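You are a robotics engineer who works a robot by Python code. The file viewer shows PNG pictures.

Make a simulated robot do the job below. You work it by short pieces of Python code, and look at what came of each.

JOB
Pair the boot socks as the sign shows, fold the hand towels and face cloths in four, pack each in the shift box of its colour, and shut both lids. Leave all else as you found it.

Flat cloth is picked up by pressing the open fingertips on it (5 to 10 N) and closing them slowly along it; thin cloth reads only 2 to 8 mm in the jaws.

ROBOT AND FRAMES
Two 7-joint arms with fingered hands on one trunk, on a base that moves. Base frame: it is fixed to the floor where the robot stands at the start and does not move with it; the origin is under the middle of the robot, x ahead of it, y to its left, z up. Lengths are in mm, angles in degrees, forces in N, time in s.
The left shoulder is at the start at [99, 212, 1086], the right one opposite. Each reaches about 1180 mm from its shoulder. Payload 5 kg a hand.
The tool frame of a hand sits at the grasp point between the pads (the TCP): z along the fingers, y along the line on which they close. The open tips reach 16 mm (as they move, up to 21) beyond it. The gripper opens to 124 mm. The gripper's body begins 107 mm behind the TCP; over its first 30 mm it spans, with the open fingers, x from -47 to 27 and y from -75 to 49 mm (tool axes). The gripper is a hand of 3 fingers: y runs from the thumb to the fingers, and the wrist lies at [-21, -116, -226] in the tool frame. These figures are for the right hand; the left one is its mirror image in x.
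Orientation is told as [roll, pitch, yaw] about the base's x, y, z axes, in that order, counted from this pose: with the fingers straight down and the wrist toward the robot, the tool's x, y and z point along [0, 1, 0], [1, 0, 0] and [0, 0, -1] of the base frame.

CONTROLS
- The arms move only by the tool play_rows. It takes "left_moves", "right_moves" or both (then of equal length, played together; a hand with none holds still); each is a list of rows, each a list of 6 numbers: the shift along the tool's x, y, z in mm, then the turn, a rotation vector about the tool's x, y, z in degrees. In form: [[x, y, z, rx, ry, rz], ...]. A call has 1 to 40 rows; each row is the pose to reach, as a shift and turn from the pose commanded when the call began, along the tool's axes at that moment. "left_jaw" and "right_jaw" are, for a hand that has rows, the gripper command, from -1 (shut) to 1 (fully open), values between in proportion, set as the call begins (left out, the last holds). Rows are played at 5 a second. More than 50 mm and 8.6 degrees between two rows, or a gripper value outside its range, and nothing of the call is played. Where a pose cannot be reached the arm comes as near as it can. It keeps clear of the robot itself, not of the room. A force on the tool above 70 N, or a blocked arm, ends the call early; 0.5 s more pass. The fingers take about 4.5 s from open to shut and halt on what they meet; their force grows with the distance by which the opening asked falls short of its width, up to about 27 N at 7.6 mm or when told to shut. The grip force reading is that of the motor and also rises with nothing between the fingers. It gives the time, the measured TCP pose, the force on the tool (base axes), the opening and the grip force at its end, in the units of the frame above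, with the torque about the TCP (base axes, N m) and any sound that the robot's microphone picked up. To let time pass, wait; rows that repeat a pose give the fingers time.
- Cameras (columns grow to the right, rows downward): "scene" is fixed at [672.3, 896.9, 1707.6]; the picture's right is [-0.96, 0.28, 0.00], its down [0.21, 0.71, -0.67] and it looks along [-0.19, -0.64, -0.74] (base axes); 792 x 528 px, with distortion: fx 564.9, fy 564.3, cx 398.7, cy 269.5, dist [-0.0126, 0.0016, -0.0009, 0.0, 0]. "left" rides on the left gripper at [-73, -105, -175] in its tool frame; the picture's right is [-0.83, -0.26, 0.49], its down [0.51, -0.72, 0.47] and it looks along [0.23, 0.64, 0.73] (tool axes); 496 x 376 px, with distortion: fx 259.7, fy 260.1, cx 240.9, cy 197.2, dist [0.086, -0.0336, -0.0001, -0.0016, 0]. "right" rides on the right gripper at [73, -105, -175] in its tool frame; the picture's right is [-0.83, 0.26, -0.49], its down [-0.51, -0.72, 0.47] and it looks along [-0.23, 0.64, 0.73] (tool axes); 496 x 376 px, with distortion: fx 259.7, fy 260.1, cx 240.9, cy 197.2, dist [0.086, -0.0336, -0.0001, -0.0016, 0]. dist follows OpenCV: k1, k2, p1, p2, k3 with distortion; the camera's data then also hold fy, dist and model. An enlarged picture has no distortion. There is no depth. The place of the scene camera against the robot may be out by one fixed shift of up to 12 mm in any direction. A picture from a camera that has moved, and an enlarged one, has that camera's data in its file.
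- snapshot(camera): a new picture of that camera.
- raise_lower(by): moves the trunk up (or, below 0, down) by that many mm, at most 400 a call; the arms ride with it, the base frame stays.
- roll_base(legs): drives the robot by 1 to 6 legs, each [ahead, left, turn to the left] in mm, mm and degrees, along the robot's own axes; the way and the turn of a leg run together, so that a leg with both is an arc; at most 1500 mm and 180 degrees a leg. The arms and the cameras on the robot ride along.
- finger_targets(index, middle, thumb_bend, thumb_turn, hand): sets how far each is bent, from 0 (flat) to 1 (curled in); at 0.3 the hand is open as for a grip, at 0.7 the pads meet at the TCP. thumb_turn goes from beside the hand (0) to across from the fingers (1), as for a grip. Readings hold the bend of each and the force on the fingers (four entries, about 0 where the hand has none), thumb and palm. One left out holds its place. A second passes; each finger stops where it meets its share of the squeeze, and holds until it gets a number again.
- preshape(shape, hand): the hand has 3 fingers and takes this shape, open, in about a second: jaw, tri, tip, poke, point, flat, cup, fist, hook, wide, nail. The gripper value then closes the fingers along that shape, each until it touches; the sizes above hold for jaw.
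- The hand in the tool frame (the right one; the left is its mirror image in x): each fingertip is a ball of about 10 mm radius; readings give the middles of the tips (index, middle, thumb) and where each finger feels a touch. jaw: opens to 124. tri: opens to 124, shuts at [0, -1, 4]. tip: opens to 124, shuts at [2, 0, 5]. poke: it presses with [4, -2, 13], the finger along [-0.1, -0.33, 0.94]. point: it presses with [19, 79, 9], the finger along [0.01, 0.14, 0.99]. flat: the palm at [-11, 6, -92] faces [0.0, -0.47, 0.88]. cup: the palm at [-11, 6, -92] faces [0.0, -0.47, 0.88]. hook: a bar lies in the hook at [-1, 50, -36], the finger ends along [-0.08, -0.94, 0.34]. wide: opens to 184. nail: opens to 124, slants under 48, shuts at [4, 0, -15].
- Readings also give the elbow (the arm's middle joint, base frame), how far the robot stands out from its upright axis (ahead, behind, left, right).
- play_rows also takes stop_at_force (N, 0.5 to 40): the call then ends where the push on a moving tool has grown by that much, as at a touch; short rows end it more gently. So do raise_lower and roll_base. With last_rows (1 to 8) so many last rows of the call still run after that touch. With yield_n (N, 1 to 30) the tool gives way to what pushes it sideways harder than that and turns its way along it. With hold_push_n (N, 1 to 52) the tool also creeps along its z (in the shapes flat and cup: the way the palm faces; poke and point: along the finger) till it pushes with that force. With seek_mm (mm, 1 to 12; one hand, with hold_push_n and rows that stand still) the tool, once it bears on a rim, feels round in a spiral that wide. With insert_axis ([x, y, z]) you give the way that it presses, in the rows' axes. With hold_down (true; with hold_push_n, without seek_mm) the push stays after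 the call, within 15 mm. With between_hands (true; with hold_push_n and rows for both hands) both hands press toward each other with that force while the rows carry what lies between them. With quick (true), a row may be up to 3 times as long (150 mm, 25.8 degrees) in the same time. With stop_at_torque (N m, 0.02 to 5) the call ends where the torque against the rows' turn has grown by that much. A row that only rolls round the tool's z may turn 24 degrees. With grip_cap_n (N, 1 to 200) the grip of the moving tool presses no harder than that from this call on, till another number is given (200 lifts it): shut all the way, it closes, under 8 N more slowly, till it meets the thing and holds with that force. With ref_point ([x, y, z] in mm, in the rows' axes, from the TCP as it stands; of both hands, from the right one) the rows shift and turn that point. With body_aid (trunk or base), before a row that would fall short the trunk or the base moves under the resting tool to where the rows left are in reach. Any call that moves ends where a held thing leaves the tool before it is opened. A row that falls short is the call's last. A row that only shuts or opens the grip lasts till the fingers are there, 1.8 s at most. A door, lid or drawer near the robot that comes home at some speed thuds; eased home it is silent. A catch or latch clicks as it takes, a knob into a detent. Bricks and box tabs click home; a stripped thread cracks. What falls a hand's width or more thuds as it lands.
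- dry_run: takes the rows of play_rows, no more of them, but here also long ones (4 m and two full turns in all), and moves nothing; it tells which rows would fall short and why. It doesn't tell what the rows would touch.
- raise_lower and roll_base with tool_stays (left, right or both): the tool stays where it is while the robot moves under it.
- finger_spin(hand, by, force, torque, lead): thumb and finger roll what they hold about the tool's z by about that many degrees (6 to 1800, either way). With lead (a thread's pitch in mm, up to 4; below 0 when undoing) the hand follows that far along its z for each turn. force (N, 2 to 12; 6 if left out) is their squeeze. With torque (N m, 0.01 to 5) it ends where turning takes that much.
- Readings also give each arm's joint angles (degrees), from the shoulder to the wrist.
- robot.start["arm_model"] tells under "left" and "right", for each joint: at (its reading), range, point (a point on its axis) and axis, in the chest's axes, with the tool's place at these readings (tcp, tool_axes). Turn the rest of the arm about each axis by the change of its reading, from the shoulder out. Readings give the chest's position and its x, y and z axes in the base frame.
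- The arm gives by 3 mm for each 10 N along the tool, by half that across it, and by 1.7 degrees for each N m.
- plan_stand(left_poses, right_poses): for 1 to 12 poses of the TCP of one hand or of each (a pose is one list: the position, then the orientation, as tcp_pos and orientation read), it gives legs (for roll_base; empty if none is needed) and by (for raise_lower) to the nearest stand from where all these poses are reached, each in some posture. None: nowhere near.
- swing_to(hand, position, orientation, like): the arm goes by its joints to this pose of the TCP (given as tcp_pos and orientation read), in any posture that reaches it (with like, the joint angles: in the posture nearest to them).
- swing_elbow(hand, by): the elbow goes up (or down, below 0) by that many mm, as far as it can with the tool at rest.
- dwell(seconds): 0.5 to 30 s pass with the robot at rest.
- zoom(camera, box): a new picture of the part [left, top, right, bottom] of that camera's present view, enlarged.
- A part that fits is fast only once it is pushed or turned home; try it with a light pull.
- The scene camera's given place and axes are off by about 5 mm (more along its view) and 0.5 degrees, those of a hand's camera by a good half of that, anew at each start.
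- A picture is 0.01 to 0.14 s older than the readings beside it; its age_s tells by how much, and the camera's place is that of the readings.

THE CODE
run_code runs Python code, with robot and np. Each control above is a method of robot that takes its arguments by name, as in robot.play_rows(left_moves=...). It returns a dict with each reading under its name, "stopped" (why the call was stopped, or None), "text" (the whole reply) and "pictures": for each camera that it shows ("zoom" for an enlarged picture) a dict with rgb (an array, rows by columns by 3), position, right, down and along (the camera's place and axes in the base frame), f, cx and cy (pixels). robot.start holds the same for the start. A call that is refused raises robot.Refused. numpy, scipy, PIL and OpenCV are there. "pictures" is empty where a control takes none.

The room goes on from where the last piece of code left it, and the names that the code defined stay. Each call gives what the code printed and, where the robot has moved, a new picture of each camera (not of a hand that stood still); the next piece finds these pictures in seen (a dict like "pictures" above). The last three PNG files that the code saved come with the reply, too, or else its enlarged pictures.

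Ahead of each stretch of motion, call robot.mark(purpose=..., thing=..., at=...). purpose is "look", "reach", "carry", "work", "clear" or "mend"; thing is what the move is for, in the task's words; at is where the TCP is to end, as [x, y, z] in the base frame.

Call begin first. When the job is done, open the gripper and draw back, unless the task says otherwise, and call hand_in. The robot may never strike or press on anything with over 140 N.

Request:
begin()

```text
The code runs in /workdir/runs/start0.
t: 0.0
left_tcp_pos: [394.7, 585.3, 1199.6]
left_orientation: [-0.2, -0.1, -0.2]
left_wrist_force: [0.0, 0.0, 0.0]
left_torque: [0.0, 0.0, 0.0]
left_width: 123.8
left_grasp_force: 0.0
left_shape: jaw
left_bend: [0.3, 0.3, 0.3, 0.97]
left_finger forces: [0.1, 0.0, 0.0, 0.0, 0.0, 0.1]
left_fingertips: [[-8.3, 71.5, 3.2], [15.9, 70.9, 5.1], [0.1, -71.9, 1.9]]
left_joint angles: [12.4, 79.4, 86.4, 115.8, 96.8, -114.7, 16.9]
left_elbow: [80.0, 689.2, 1037.1]
right_tcp_pos: [688.7, 69.4, 1267.7]
right_orientation: [-0.4, -0.4, 0.2]
right_wrist_force: [0.0, 0.0, 0.0]
right_torque: [0.0, 0.0, 0.0]
right_width: 123.8
right_grasp_force: 0.0
right_shape: jaw
right_bend: [0.3, 0.3, 0.3, 0.97]
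right_finger forces: [0.0, 0.0, 0.1, 0.0, 0.1, 0.0]
right_fingertips: [[9.3, 71.4, 4.3], [-15.7, 71.9, 5.1], [-0.2, -71.7, 2.1]]
right_joint angles: [143.9, 16.4, -59.4, 94.9, 71.4, -115.2, 68.8]
right_elbow: [539.0, -317.2, 1245.7]
trunk travel left (down, up): [-275.0, 288.0]
robot x, y, heading: [0.2, -0.5, 0.1]
stands out: [790.0, 300.0, 760.0, 410.0]
chest position: [82.8, 0.1, 1098.1]
chest axes: [[0.8074, 0.0, -0.59], [0.0, 1.0, 0.0], [0.59, 0.0, 0.8074]]
at 0 s; pictures: scene, right, left
```

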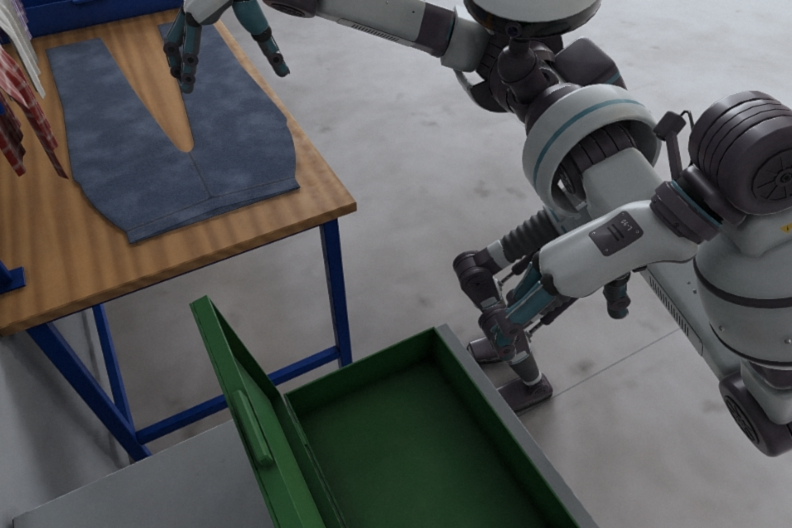

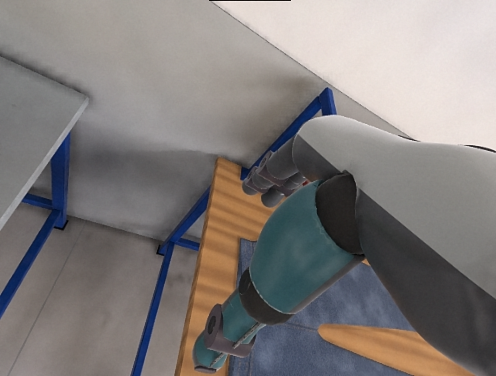

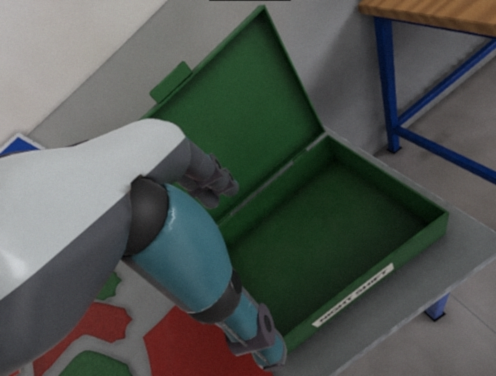

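```python
import numpy as np, json
from PIL import Image
s=robot.start
print(s.keys())
for k,v in s.items():
    if k not in ('pictures','text'): print(k, v)
for c,p in s['pictures'].items():
    print(c,{k:(v if k!='rgb' else v.shape) for k,v in p.items()})
    Image.fromarray(p['rgb']).resize((p['rgb'].shape[1]*2,p['rgb'].shape[0]*2),Image.LANCZOS).save(f'{c}0.png')
```

```text
dict_keys(['stopped', 'text', 't', 'left_tcp_pos', 'left_orientation', 'left_wrist_force', 'left_torque', 'left_width', 'left_grasp_force', 'left_shape', 'left_bend', 'left_finger forces', 'left_fingertips', 'left_joint angles', 'left_elbow', 'right_tcp_pos', 'right_orientation', 'right_wrist_force', 'right_torque', 'right_width', 'right_grasp_force', 'right_shape', 'right_bend', 'right_finger forces', 'right_fingertips', 'right_joint angles', 'right_elbow', 'trunk travel left (down, up)', 'robot x, y, heading', 'stands out', 'chest position', 'chest axes', 'pictures', 'arm_model'])
stopped None
t 0.0
left_tcp_pos [394.7, 585.3, 1199.6]
left_orientation [-0.2, -0.1, -0.2]
left_wrist_force [0.0, 0.0, 0.0]
left_torque [0.0, 0.0, 0.0]
left_width 123.8
left_grasp_force 0.0
left_shape jaw
left_bend [0.3, 0.3, 0.3, 0.97]
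left_finger forces [0.1, 0.0, 0.0, 0.0, 0.0, 0.1]
left_fingertips [[-8.3, 71.5, 3.2], [15.9, 70.9, 5.1], [0.1, -71.9, 1.9]]
left_joint angles [12.4, 79.4, 86.4, 115.8, 96.8, -114.7, 16.9]
left_elbow [80.0, 689.2, 1037.1]
right_tcp_pos [688.7, 69.4, 1267.7]
right_orientation [-0.4, -0.4, 0.2]
right_wrist_force [0.0, 0.0, 0.0]
right_torque [0.0, 0.0, 0.0]
right_width 123.8
right_grasp_force 0.0
right_shape jaw
right_bend [0.3, 0.3, 0.3, 0.97]
right_finger forces [0.0, 0.0, 0.1, 0.0, 0.1, 0.0]
right_fingertips [[9.3, 71.4, 4.3], [-15.7, 71.9, 5.1], [-0.2, -71.7, 2.1]]
right_joint angles [143.9, 16.4, -59.4, 94.9, 71.4, -115.2, 68.8]
right_elbow [539.0, -317.2, 1245.7]
trunk travel left (down, up) [-275.0, 288.0]
robot x, y, heading [0.2, -0.5, 0.1]
stands out [790.0, 300.0, 760.0, 410.0]
chest position [82.8, 0.1, 1098.1]
chest axes [[0.8074, 0.0, -0.59], [0.0, 1.0, 0.0], [0.59, 0.0, 0.8074]]
arm_model {'left': {'at': [12.41, 79.42, 86.42, 115.76, 96.81, -114.74, 16.87], 'range': [[-66.0, 170.0], [-23.0, 147.0], [-147.0, 147.0], [2.0, 144.0], [-164.0, 164.0], [-115.0, 115.0], [-172.0, 172.0]], 'point': [[20.0, 127.9, 0.0], [20.0, 211.7, 0.0], [25.7, 352.8, -25.7], [33.5, 688.6, -50.9], [10.9, 686.2, 93.1], [-34.8, 607.5, 379.3], [17.9, 607.2, 363.5]], 'axis': [[0.0, -1.0, 0.0], [0.9766, 0.0, 0.2149], [-0.0395, -0.983, 0.1793], [0.9879, -0.0115, 0.1546], [0.1521, 0.2621, -0.953], [-0.0877, -0.9568, -0.2772], [-0.9578, 0.0045, 0.2875]], 'slides': [False, False, False, False, False, False, False], 'tcp': [191.9, 585.0, 266.1], 'tool_axes': [[0.0045, 1.0, -0.0008], [0.806, -0.0031, 0.5919], [0.5918, -0.0033, -0.806]]}, 'right': {'at': [143.86, 16.44, -59.45, 94.9, 71.42, -115.2, 68.78], 'range': [[-66.0, 170.0], [-23.0, 147.0], [-147.0, 147.0], [2.0, 144.0], [-164.0, 164.0], [-115.0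, 115.0], [-172.0, 172.0]], 'point': [[20.0, -128.0, 0.0], [20.0, -211.7, 0.0], [101.2, -252.3, 111.2], [281.0, -317.5, 388.4], [256.1, -205.3, 478.2], [161.7, 49.0, 606.9], [214.5, 48.9, 591.3]], 'axis': [[0.0, -1.0, 0.0], [0.8075, 0.0, -0.5898], [0.5657, -0.283, 0.7745], [-0.7803, -0.4876, 0.3918], [-0.3141, 0.8471, 0.4286], [0.264, -0.3557, 0.8965], [0.9589, -0.0034, -0.2837]], 'slides': [False, False, False, False, False, False, False], 'tcp': [389.0, 69.2, 494.4], 'tool_axes': [[0.0014, 1.0, -0.0073], [0.8037, 0.0032, 0.595], [0.595, -0.0067, -0.8037]]}}
scene {'position': array([ 672.3,  896.9, 1707.6]), 'right': array([-0.9607,  0.2777,  0.    ]), 'down': array([ 0.2066,  0.7146, -0.6683]), 'along': array([-0.1856, -0.642 , -0.7439]), 'f': 564.9, 'cx': 398.7, 'cy': 269.5, 'fy': 564.3, 'dist': array([-0.0126,  0.0016, -0.0009,  0.    ,  0.    ]), 'model': 'radial', 'age_s': 0.083, 'rgb': (528, 792, 3)}
right {'position': array([ 582.5,  144.1, 1443. ]), 'right': array([ 0.2621, -0.8248,  0.501 ]), 'down': array([-0.7169, -0.514 , -0.4711]), 'along': array([ 0.646 , -0.2357, -0.726 ]), 'f': 259.7, 'cx': 240.9, 'cy': 197.2, 'fy': 260.1, 'dist': array([ 0.086 , -0.0336, -0.0001, -0.0016,  0.    ]), 'model': 'radial', 'age_s': 0.024, 'rgb': (376, 496, 3)}
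left {'position': array([ 289.9,  512.5, 1375.7]), 'right': array([-0.2629, -0.832 , -0.4886]), 'down': array([-0.7195,  0.5064, -0.4753]), 'along': array([ 0.6428,  0.2266, -0.7317]), 'f': 259.7, 'cx': 240.9, 'cy': 197.2, 'fy': 260.1, 'dist': array([ 0.086 , -0.0336, -0.0001, -0.0016,  0.    ]), 'model': 'radial', 'age_s': 0.047, 'rgb': (376, 496, 3)}
at 0 s; pictures: scene0.png, right0.png, left0.png
```

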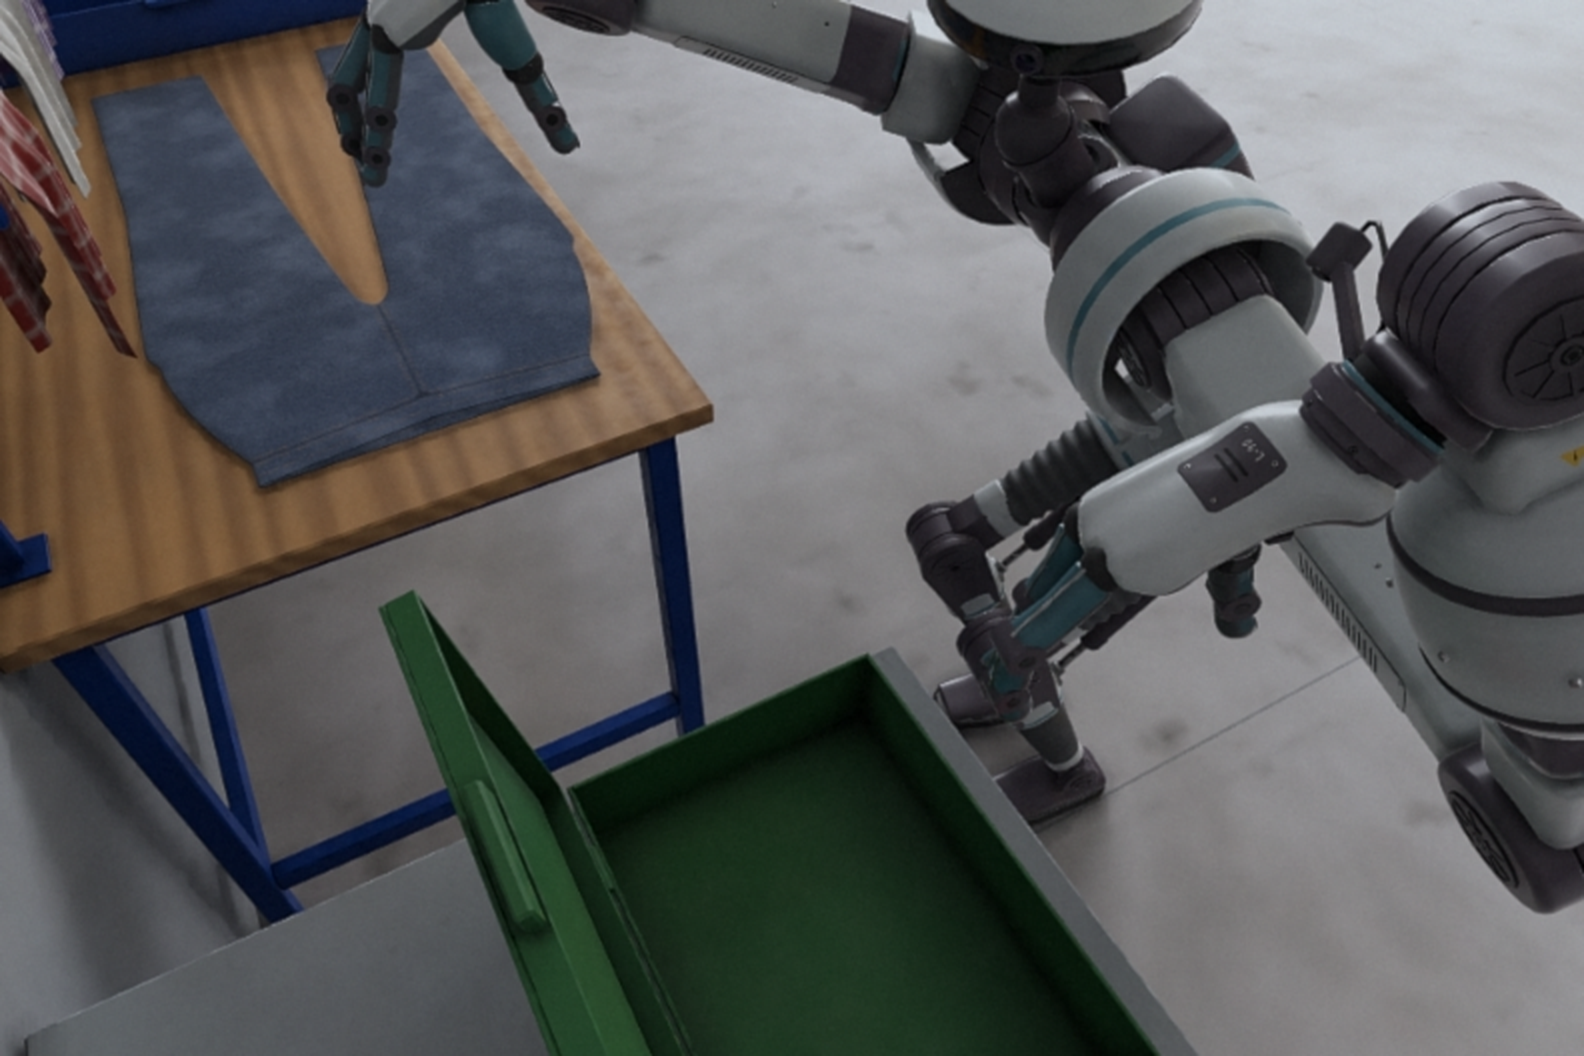

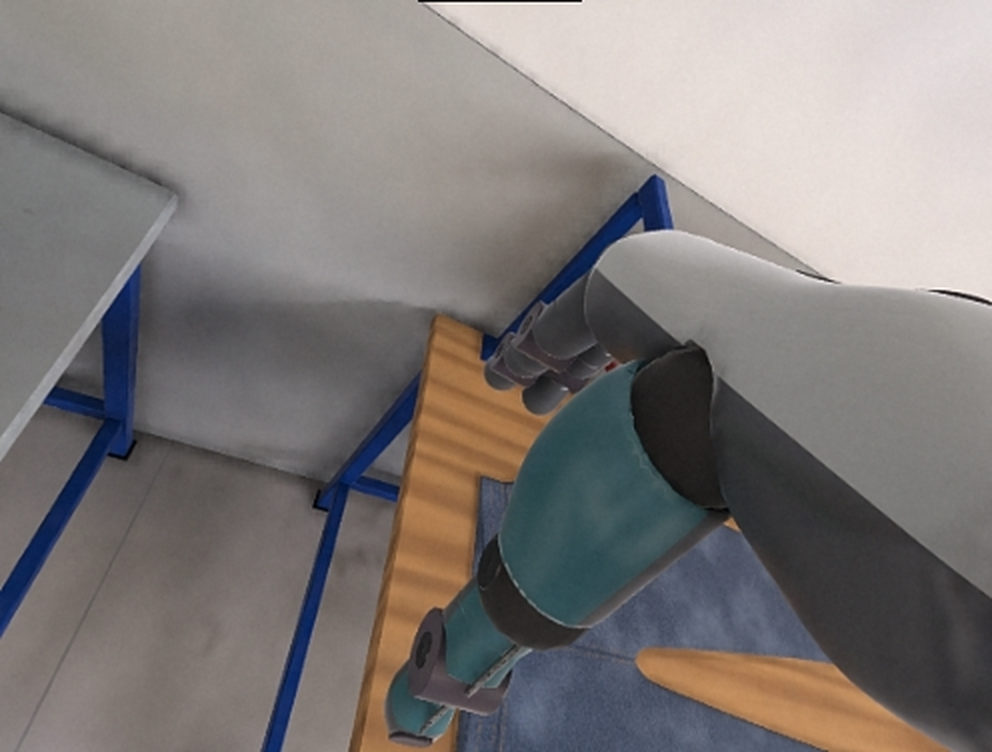

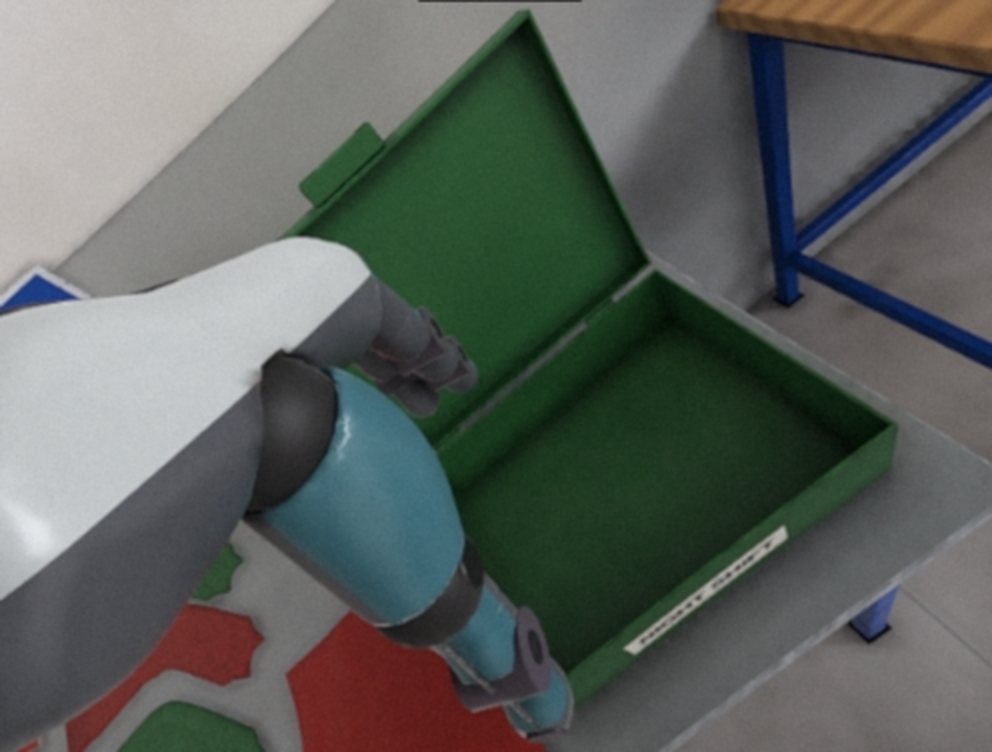

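```python
import cv2
from scipy.spatial.transform import Rotation as Rot
np.set_printoptions(precision=1,suppress=True,linewidth=160)
def Kd(p):
    K=np.array([[p['f'],0,p['cx']],[0,p.get('fy',p['f']),p['cy']],[0,0,1.]])
    d=np.array(p.get('dist',np.zeros(5)),float)
    return K,d
def Rc(p): return np.stack([p['right'],p['down'],p['along']],1).astype(float)
def ray(p,u,v):
    K,d=Kd(p)
    x=cv2.undistortPointsIter(np.array([[[u,v]]],float),K,d,None,None,(cv2.TERM_CRITERIA_COUNT|cv2.TERM_CRITERIA_EPS,50,1e-9))[0,0]
    r=Rc(p)@np.array([x[0],x[1],1]); return np.array(p['position'],float),r/np.linalg.norm(r)
def onz(p,u,v,z):
    o,r=ray(p,u,v); return o+r*(z-o[2])/r[2]
def proj(p,X):
    X=np.atleast_2d(np.array(X,float)); K,d=Kd(p)
    c=(X-p['position'])@Rc(p)
    x=c[:,0]/c[:,2]; y=c[:,1]/c[:,2]; r2=x*x+y*y
    k=1+d[0]*r2+d[1]*r2*r2+d[4]*r2**3
    xd=x*k+2*d[2]*x*y+d[3]*(r2+2*x*x); yd=y*k+d[2]*(r2+2*y*y)+2*d[3]*x*y
    uv=np.stack([K[0,0]*xd+K[0,2],K[1,1]*yd+K[1,2]],1)
    uv[(c[:,2]<=1)|(r2>2.2)]=-1e4
    return uv
def tri(*obs):
    A=np.zeros((3,3));b=np.zeros(3);rs=[]
    for p,u,v in obs:
        o,r=ray(p,u,v); M=np.eye(3)-np.outer(r,r); A+=M;b+=M@o; rs.append((o,M))
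    X=np.linalg.solve(A,b)
    return X,[round(float(np.linalg.norm(M@(X-o))),1) for o,M in rs]
P0=robot.start['pictures']
S,L,Rr=P0['scene'],P0['left'],P0['right']
print('box FR',tri((S,435,328),(L,447,213)))
print('box BR',tri((S,286,394),(L,326,133)))
print('lid top R',tri((S,207,296),(L,263,6)))
print('table FR',tri((S,446,324),(L,499,232)))
print('table BR',tri((S,14,520),(Rr,88,97)))
print('bench crotch',tri((S,186,152),(Rr,319,329)))
z=robot.zoom(camera='left',box=[0,240,180,376])
```

```text
box FR (array([452. , 358.1, 913.1]), [1.3, 1.3])
box BR (array([719.3, 417. , 919.7]), [2.8, 2.8])
lid top R (array([ 773.1,  426.7, 1189.7]), [0.6, 0.6])
table FR (array([413., 309., 851.]), [5.0, 5.0])
table BR (array([1154.1,  461.2,  819.1]), [0.8, 0.8])
bench crotch (array([ 868.6, -423.8,  815.2]), [1.3, 1.3])
at 0 s; pictures: 002_zoom.png
```

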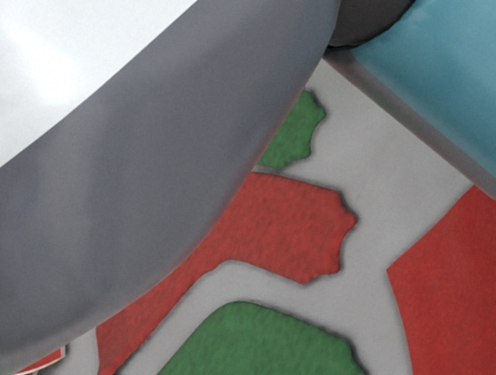

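```python
for n,(u,v) in dict(tfront1=(495,250),tfront2=(332,375),tright=(495,232),tright2=(385,163),redtowel=(144,338),rt2=(176,305),sock=(131,318),sign=(18,133)).items(): print(n,onz(L,u,v,820))
for n,(u,v) in dict(tBR=(14,520),tR2=(232,420),tFR=(446,324),tF2=(597,527)).items(): print(n,onz(S,u,v,820))
for n,(u,v) in dict(boxFL=(284,337),boxFR=(447,213),boxBR=(326,133)).items(): print(n,onz(L,u,v,915))
def ortho(p,z,x0,x1,y0,y1,res=1.0,T=None):
    # picture: up=+x, left=+y
    xs=np.arange(x1,x0,-res); ys=np.arange(y1,y0,-res)
    Y,X=np.meshgrid(ys,xs)
    Pw=np.stack([X.ravel(),Y.ravel(),np.full(X.size,z)],1)
    if T is not None: Pw=T(Pw)
    uv=proj(p,Pw).astype(np.float32).reshape(len(xs),len(ys),2)
    return cv2.remap(p['rgb'],uv[...,0],uv[...,1],cv2.INTER_CUBIC)
a=ortho(L,820,0,1400,0,2000,2);b=ortho(S,820,0,1400,0,2000,2)
Image.fromarray(np.vstack([a,b])).save('o.png')
```

```text
tfront1 [401.5 315.7 820. ]
tfront2 [326.  640.2 820. ]
tright [425.4 295.8 820. ]
tright2 [641.6 339.9 820. ]
redtowel [ 538.4 1060.3  820. ]
rt2 [575.8 951.7 820. ]
sock [ 607.3 1106.6  820. ]
sign [2886.8 2504.6  820. ]
tBR [1154.5  461.1  820. ]
tR2 [820.3 384.2 820. ]
tFR [402.1 293.4 820. ]
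tF2 [309.3 714.3 820. ]
boxFL [386.2 667.7 915. ]
boxFR [452.  357.6 915. ]
boxBR [726.2 413.5 915. ]
at 0 s; pictures: o.png
```

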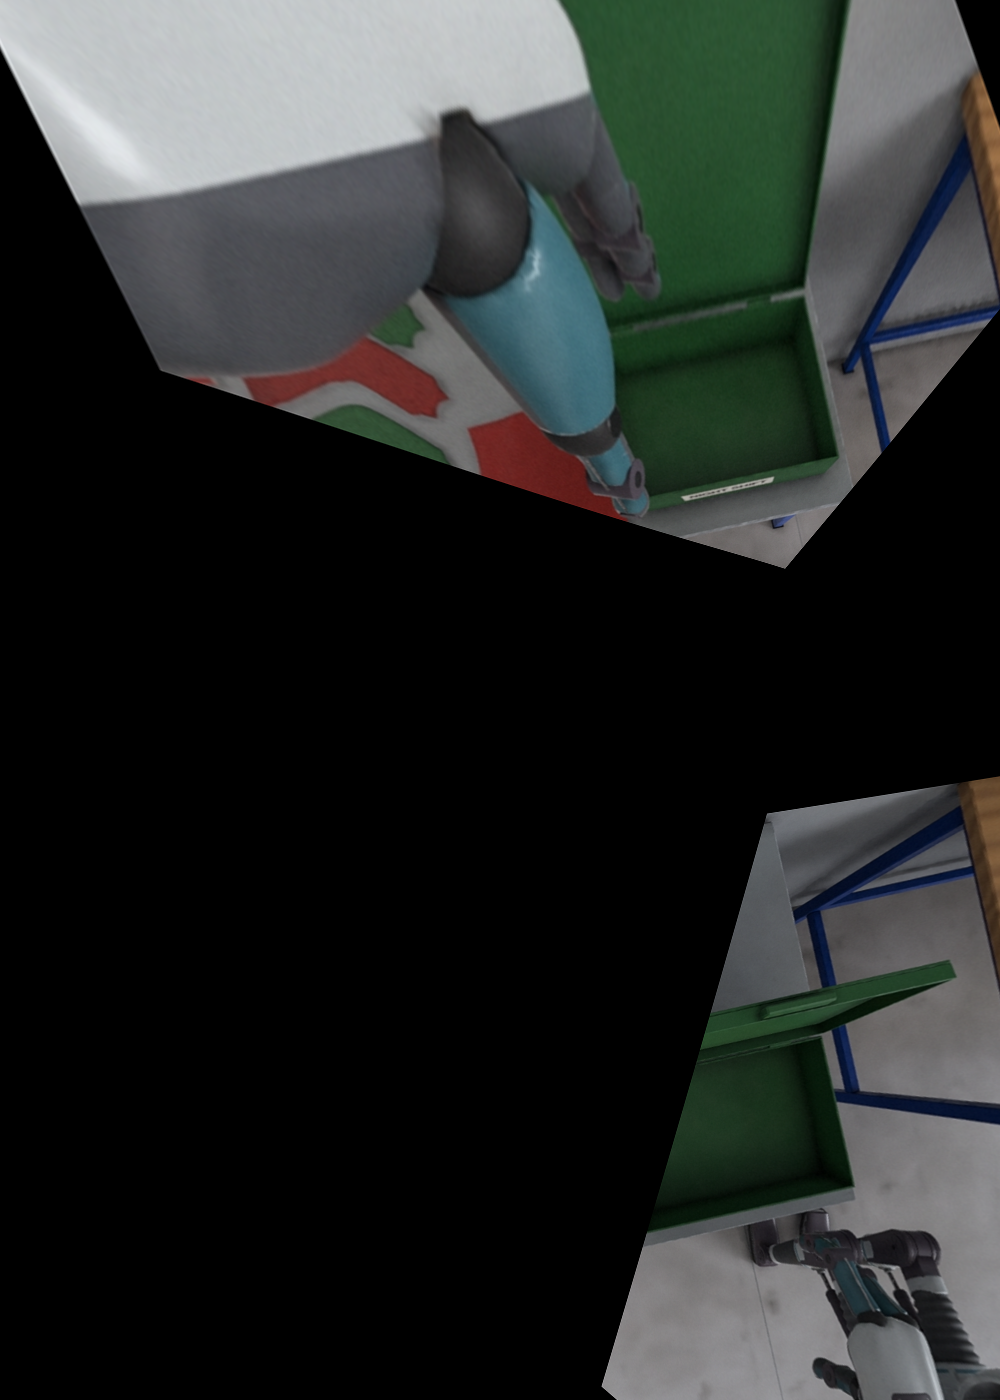

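```python
th=np.radians(12.45); O=np.array([402,293,0.]); RT=Rot.from_euler('z',th).as_matrix()
def T2B(P): return np.array(P,float)@RT.T+O
def B2T(P): return (np.array(P,float)-O)@RT
robot.mark(purpose='look',thing='the sign, socks and towels on the table',at=[110,1260,1200])
r=robot.roll_base(legs=[[0,300,12.4],[0,420,0]])
print(r['text'])
```

```text
t: 6.9
left_tcp_pos: [159.6, 1360.8, 1199.3]
left_orientation: [-0.3, -0.1, 11.0]
left_wrist_force: [0.0, 0.3, -0.1]
left_torque: [-0.03, -0.01, -0.02]
left_width: 123.8
left_grasp_force: 0.0
left_shape: jaw
left_bend: [0.3, 0.3, 0.3, 0.97]
left_finger forces: [0.0, 0.0, 0.1, 0.0, 0.1, 0.0]
left_fingertips: [[-8.3, 71.5, 3.2], [15.9, 70.9, 5.1], [0.1, -71.9, 1.9]]
left_joint angles: [12.4, 79.4, 86.4, 115.7, 96.8, -114.7, 16.9]
left_elbow: [-169.0, 1401.1, 1037.0]
right_tcp_pos: [547.8, 912.0, 1267.8]
right_orientation: [-0.5, -0.4, 11.3]
right_wrist_force: [-0.3, 0.2, 0.0]
right_torque: [-0.03, -0.05, -0.02]
right_width: 123.8
right_grasp_force: 0.0
right_shape: jaw
right_bend: [0.3, 0.3, 0.3, 0.97]
right_finger forces: [0.0, 0.0, 0.0, 0.0, 0.0, 0.0]
right_fingertips: [[9.3, 71.4, 4.3], [-15.7, 71.9, 5.1], [-0.2, -71.7, 2.1]]
right_joint angles: [143.9, 16.4, -59.5, 94.9, 71.4, -115.2, 68.8]
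right_elbow: [475.8, 502.9, 1246.0]
trunk travel left (down, up): [-275.0, 288.0]
robot x, y, heading: [-114.2, 711.7, 11.4]
stands out: [790.0, 300.0, 760.0, 410.0]
chest position: [-33.0, 726.3, 1098.1]
chest axes: [[0.7922, 0.156, -0.59], [-0.1937, 0.9811, -0.0006], [0.5787, 0.1148, 0.8074]]
at 7 s; pictures: scene, right, left
```

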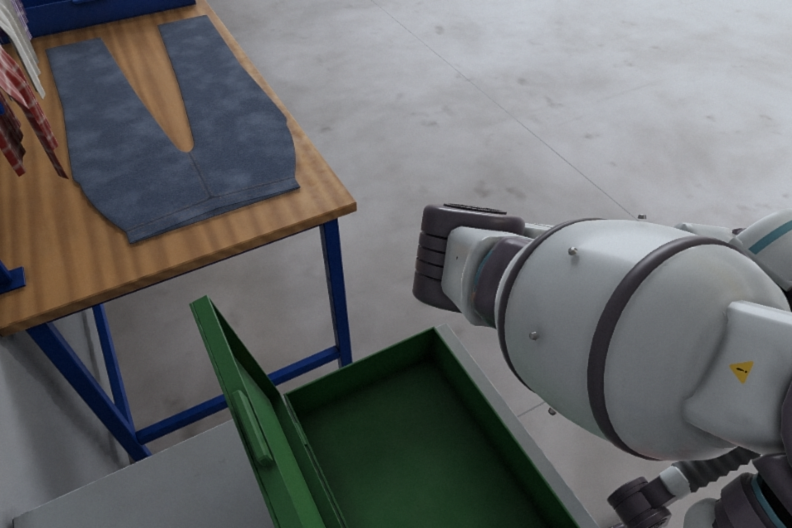

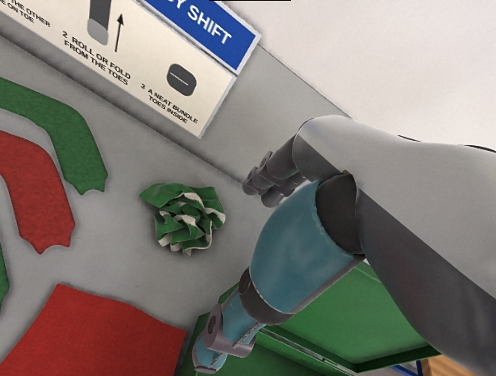

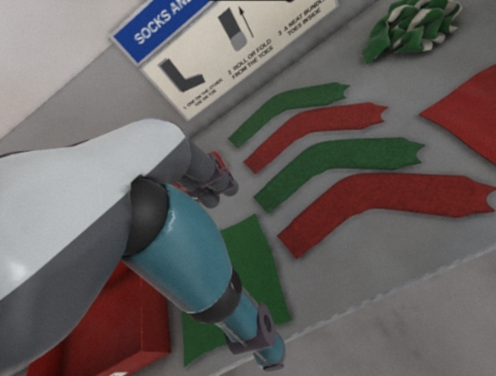

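```python
P1=dict(seen)
a=robot.zoom(camera='left',box=[100,0,340,130])['pictures']['zoom']
b=robot.zoom(camera='right',box=[0,0,270,150])['pictures']['zoom']
c=robot.zoom(camera='right',box=[120,160,250,270])['pictures']['zoom']
print(a['rgb'].shape,b['rgb'].shape)
def up(a,k=2): return cv2.resize(a,None,fx=k,fy=k,interpolation=cv2.INTER_CUBIC)
Image.fromarray(np.vstack([up(a['rgb']),up(b['rgb'])])).save('sign.png')
Image.fromarray(up(c['rgb'])).save('crumple.png')
def grid(img,x0,x1,y0,y1,res,step=100):
    img=img.copy()
    for x in np.arange(np.ceil(x0/step)*step,x1,step):
        v=int(round((x1-x)/res)); 
        ov=img.copy(); cv2.line(ov,(0,v),(img.shape[1],v),(255,255,0),1); img=cv2.addWeighted(ov,.3,img,.7,0)
        cv2.putText(img,str(int(x)),(2,v-2),0,0.4,(255,255,0),1)
    for y in np.arange(np.ceil(y0/step)*step,y1,step):
        u=int(round((y1-y)/res))
        ov=img.copy(); cv2.line(ov,(u,0),(u,img.shape[0]),(255,255,0),1); img=cv2.addWeighted(ov,.3,img,.7,0)
        cv2.putText(img,str(int(y)),(u+2,12),0,0.4,(255,255,0),1)
    return img
def tview(p,x0=-100,x1=850,y0=-50,y1=2200,res=1.5,z=820,step=100):
    return grid(ortho(p,z,x0,x1,y0,y1,res,T2B),x0,x1,y0,y1,res,step)
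Image.fromarray(np.vstack([tview(P1['left']),tview(P1['right'])])).save('o.png')
```

```text
(375, 496, 3) (375, 496, 3)
at 7 s; pictures: sign.png, crumple.png, o.png
```

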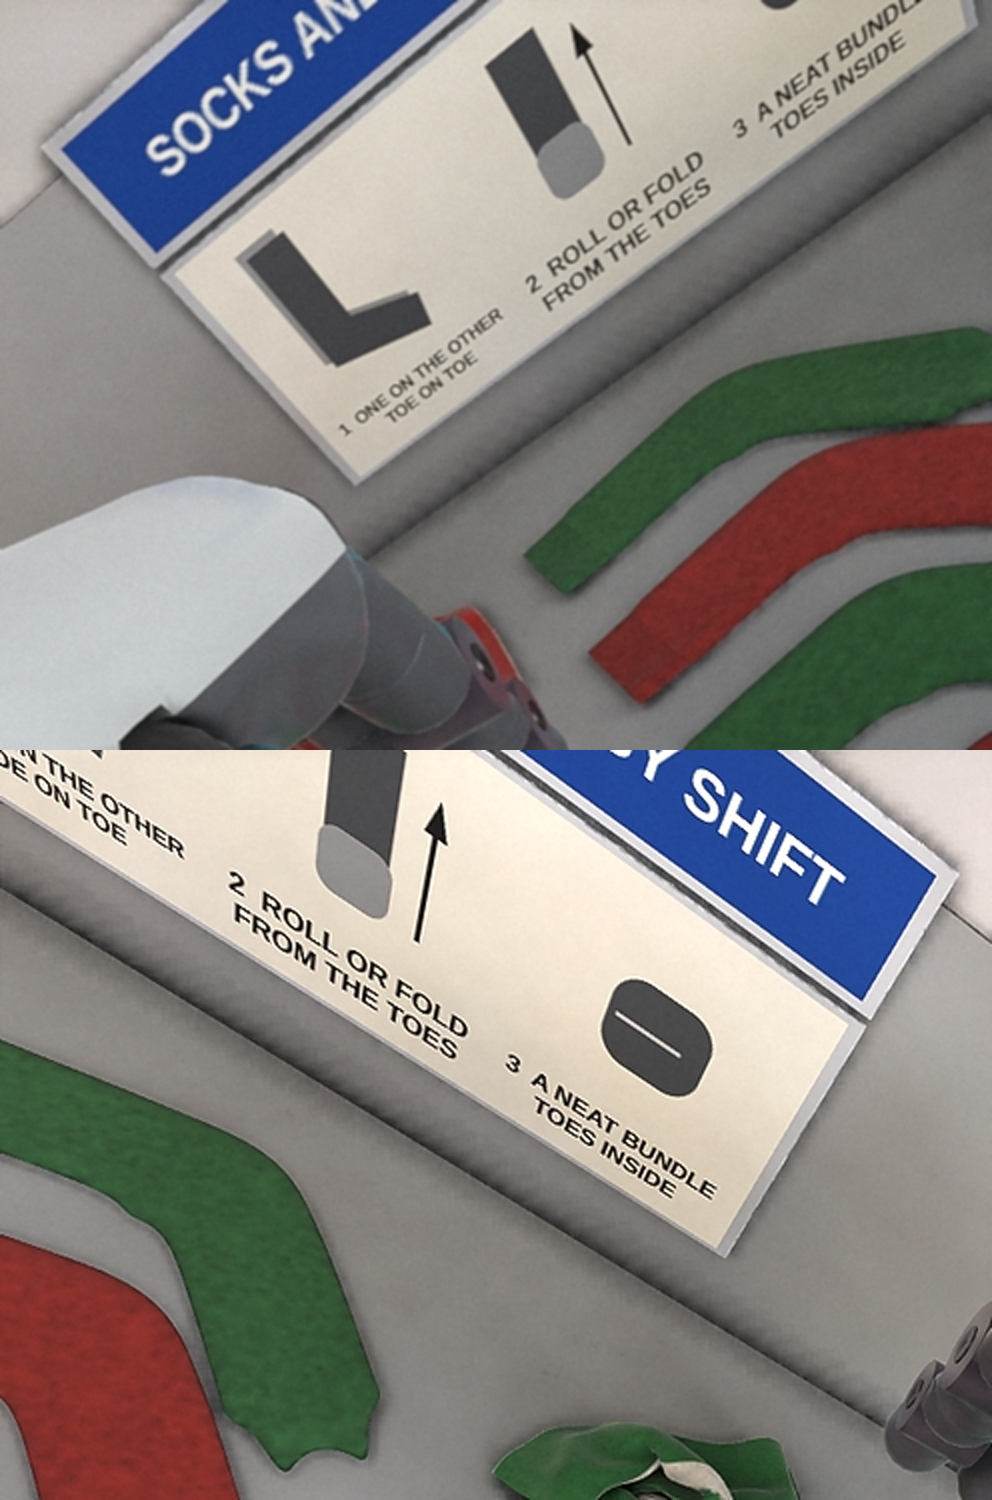

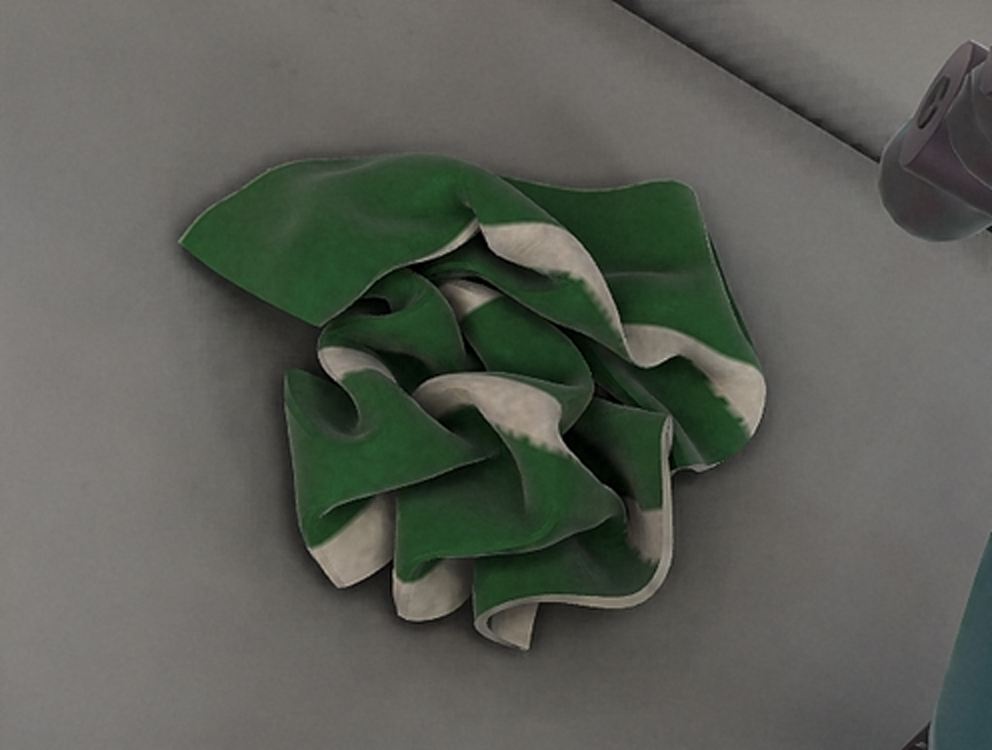

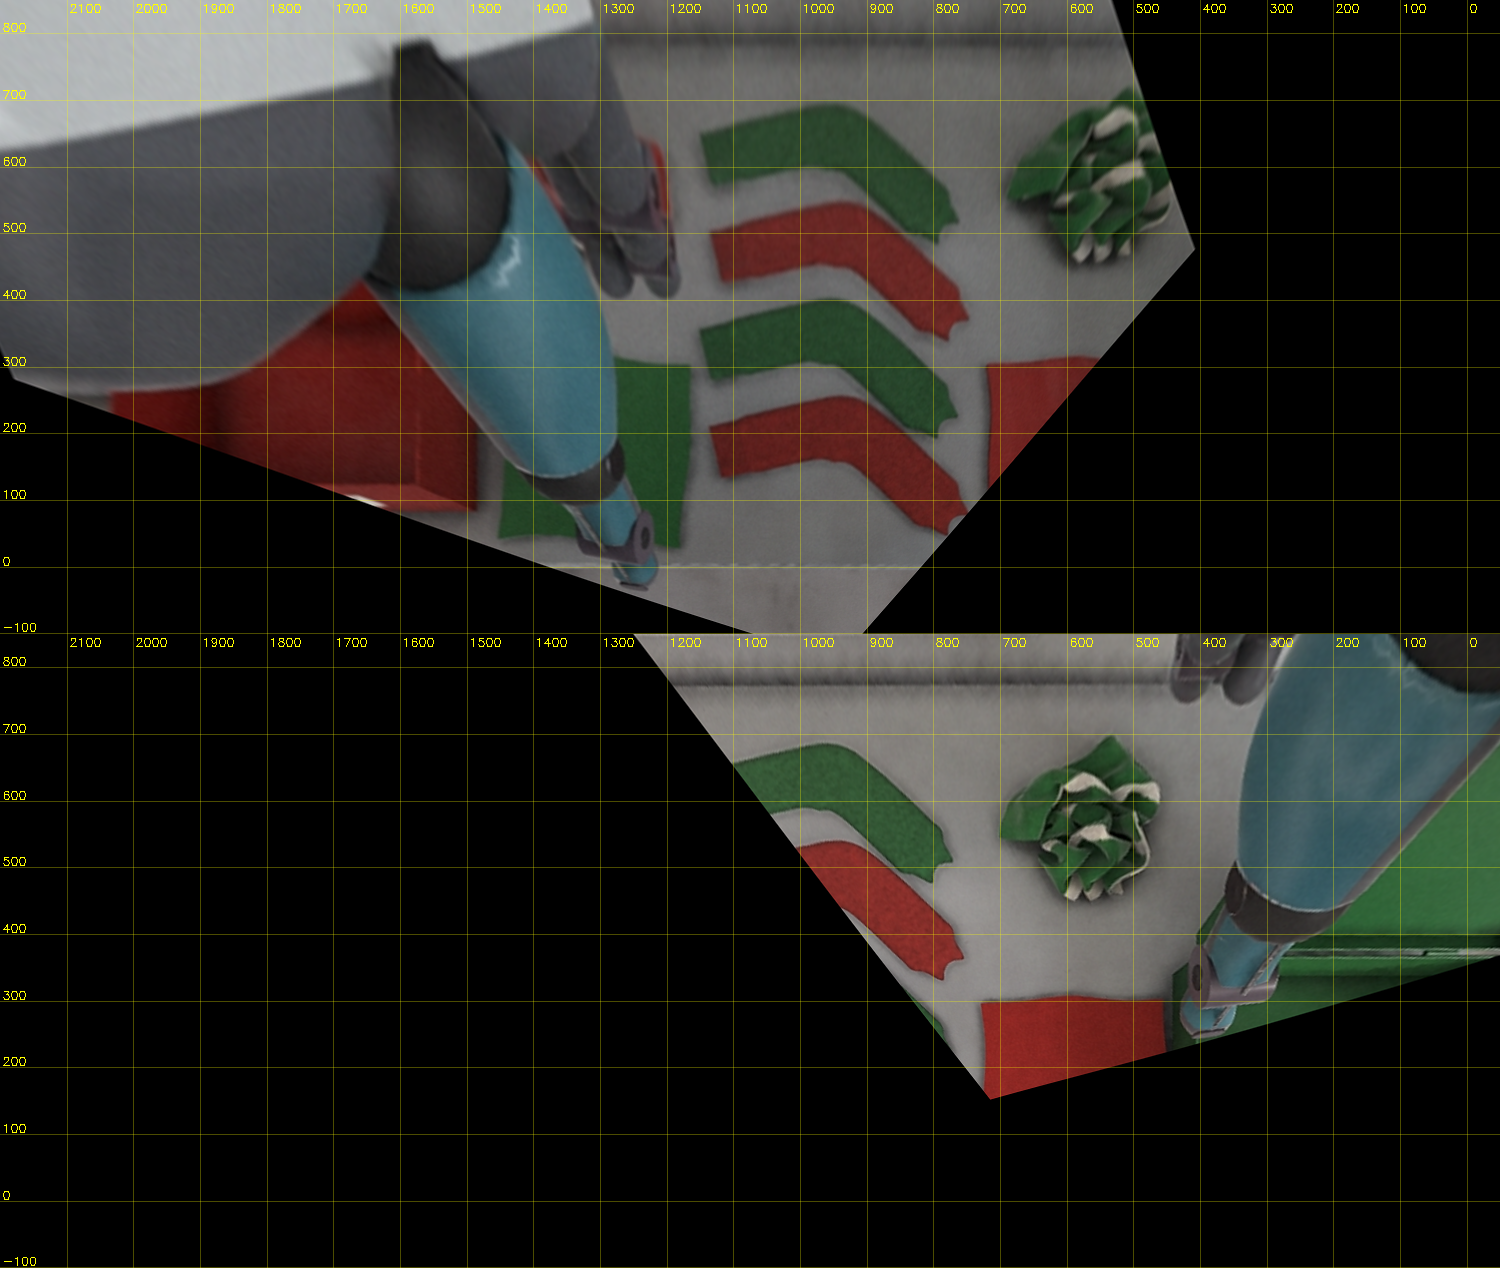

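```python
R0=np.array([[0,1,0],[1,0,0],[0,0,-1.]]).T
def ori2R(o): return Rot.from_euler('xyz',o,degrees=True).as_matrix()@R0
def R2ori(R): return Rot.from_matrix(R@R0.T).as_euler('xyz',degrees=True)
last=r
for h,c in (('left',[-73,-105,-175]),('right',[73,-105,-175])):
    print(np.array(r[h+'_tcp_pos'])+ori2R(r[h+'_orientation'])@c, P1[h]['position'])
L1,R1=P1['left'],P1['right']
for a,b in [((349,85),(104,191)),((388,107),(69,247)),((419,116),(59,284)),((384,122),(41,253))]:
    X,e=tri((L1,*a),(R1,*b)); print(B2T(X),e)
def base_T():
    x,y,hd=last['robot x, y, heading']; return B2T([x,y,0])[:2],hd-12.45
def leg_to(X,Y,hd=0):
    x,y,h=last['robot x, y, heading']
    d=T2B([X,Y,0])[:2]-[x,y]; a=np.radians(h); dth=np.radians(12.45+hd-h)
    d=np.array([[np.cos(a),np.sin(a)],[-np.sin(a),np.cos(a)]])@d
    if abs(dth)>1e-4:
        V=np.array([[np.sin(dth),-(1-np.cos(dth))],[1-np.cos(dth),np.sin(dth)]])/dth
        d=np.linalg.solve(V,d)
    return [float(d[0]),float(d[1]),float(np.degrees(dth))]
print(base_T(),leg_to(-350,950))
robot.mark(purpose='reach',thing='boot socks',at=T2B([340,1020,1268]).tolist())
last=robot.roll_base(legs=[leg_to(-350,950)])
print(last['stopped'],base_T())
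P2=last['pictures']
last=robot.raise_lower(by=220,tool_stays='both')
print(last['text'])
```

```text
[  70.  1269.9 1374.5] [  70.9 1269.6 1375.4]
[ 429.   964.3 1441.4] [ 429.4  964.8 1442.8]
[505.4 768.4 832.1] [0.2, 0.2]
[360.9 752.  830. ] [0.6, 0.6]
[295.3 725.4 823.3] [0.0, 0.0]
[330.9 783.2 827.7] [0.8, 0.8]
(array([-413.8,  520.1]), -1.049999999999999) [59.854218036881534, 430.43215902335845, 1.049999999999999]
None (array([-348.8,  948.3]), 0.3500000000000014)
t: 15.4
left_tcp_pos: [114.9, 1800.7, 1199.0]
left_orientation: [-0.2, -0.1, 12.4]
left_wrist_force: [0.1, 0.1, -0.1]
left_torque: [-0.02, -0.01, -0.02]
left_width: 123.8
left_grasp_force: 0.0
left_shape: jaw
left_bend: [0.3, 0.3, 0.3, 0.97]
left_finger forces: [0.0, 0.0, 0.0, 0.1, 0.0, 0.0]
left_fingertips: [[-8.3, 71.5, 3.2], [15.9, 70.9, 5.1], [0.1, -71.9, 1.9]]
left_joint angles: [-1.8, 58.5, 65.8, 127.7, 79.4, -101.5, 8.5]
left_elbow: [-300.1, 1761.1, 1097.0]
right_tcp_pos: [514.3, 1361.0, 1266.6]
right_orientation: [-0.3, -0.2, 12.9]
right_wrist_force: [0.0, -0.1, -0.1]
right_torque: [0.02, 0.0, 0.01]
right_width: 123.8
right_grasp_force: 0.1
right_shape: jaw
right_bend: [0.3, 0.3, 0.3, 0.97]
right_finger forces: [0.1, 0.0, 0.1, 0.0, 0.0, 0.0]
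right_fingertips: [[9.3, 71.4, 4.3], [-15.7, 71.9, 5.1], [-0.2, -71.7, 2.1]]
right_joint angles: [115.1, 23.1, -72.8, 106.2, 62.1, -100.7, 75.5]
right_elbow: [427.1, 894.0, 1357.1]
trunk travel left (down, up): [-495.0, 68.0]
robot x, y, heading: [-143.0, 1144.1, 12.8]
stands out: [790.0, 260.0, 720.0, 450.0]
chest position: [-111.1, 1150.5, 1314.7]
chest axes: [[0.9158, 0.2041, -0.3458], [-0.2176, 0.976, -0.0001], [0.3375, 0.0753, 0.9383]]
at 15 s; pictures: scene, right, left
```

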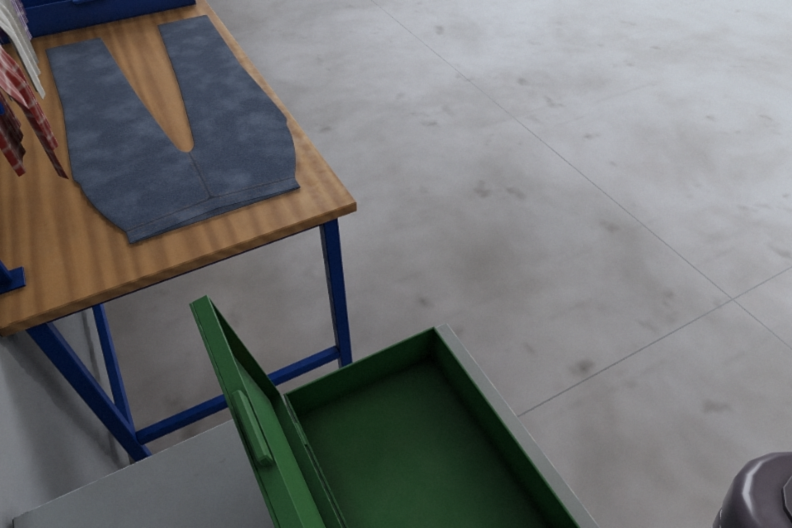

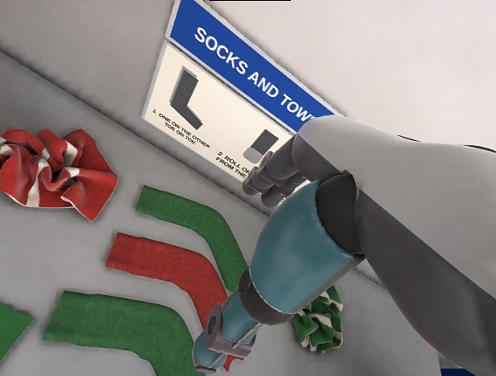

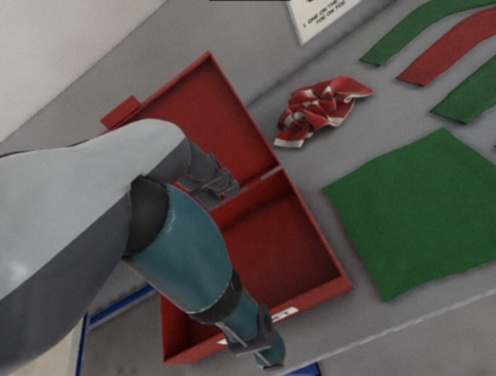

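```python
P3=dict(seen)
L3,R3=P3['left'],P3['right']
for a,b in [((360,60),(143,185)),((378,66),(135,209)),((396,78),(115,232)),((416,86),(105,264)),((431,110),(61,291)),((466,123),(42,338)),((442,127),(33,319))]:
    X,e=tri((L3,*a),(R3,*b)); print(B2T(X),e)
for n,(u,v) in dict(FR=(352,287),BR=(283,169),FL=(165,366)).items(): print('redbox',n,B2T(onz(L3,u,v,915)))
for n,(u,v) in dict(FR=(447,213),BR=(326,133)).items(): print('greenbox',n,B2T(onz(L,u,v,915)))
a=robot.zoom(camera='right',box=[30,160,270,376])['pictures']['zoom']
b=robot.zoom(camera='right',box=[0,110,140,230])['pictures']['zoom']
Image.fromarray(np.hstack([up(a['rgb']),up(b['rgb'])])).save('z.png')
Image.fromarray(np.vstack([tview(L3,z=827),tview(R3,z=827)])).save('o.png')
```

```text
[ 622.4 1158.   839.3] [2.9, 2.9]
[ 556.8 1142.1  837.1] [0.7, 0.7]
[ 480.5 1145.4  841.5] [2.0, 2.0]
[ 420.  1129.3  836.6] [5.7, 5.7]
[ 340.4 1159.6  841.6] [1.3, 1.3]
[ 271.2 1139.8  837.7] [0.7, 0.7]
[ 290.8 1169.9  836.1] [1.1, 1.1]
redbox FR [  61.3 1481.9  915. ]
redbox BR [ 350.8 1484.7  915. ]
redbox FL [  75.9 1863.   915. ]
greenbox FR [ 62.8  52.3 915. ]
greenbox BR [342.5  47.7 915. ]
at 15 s; pictures: z.png, o.png
```

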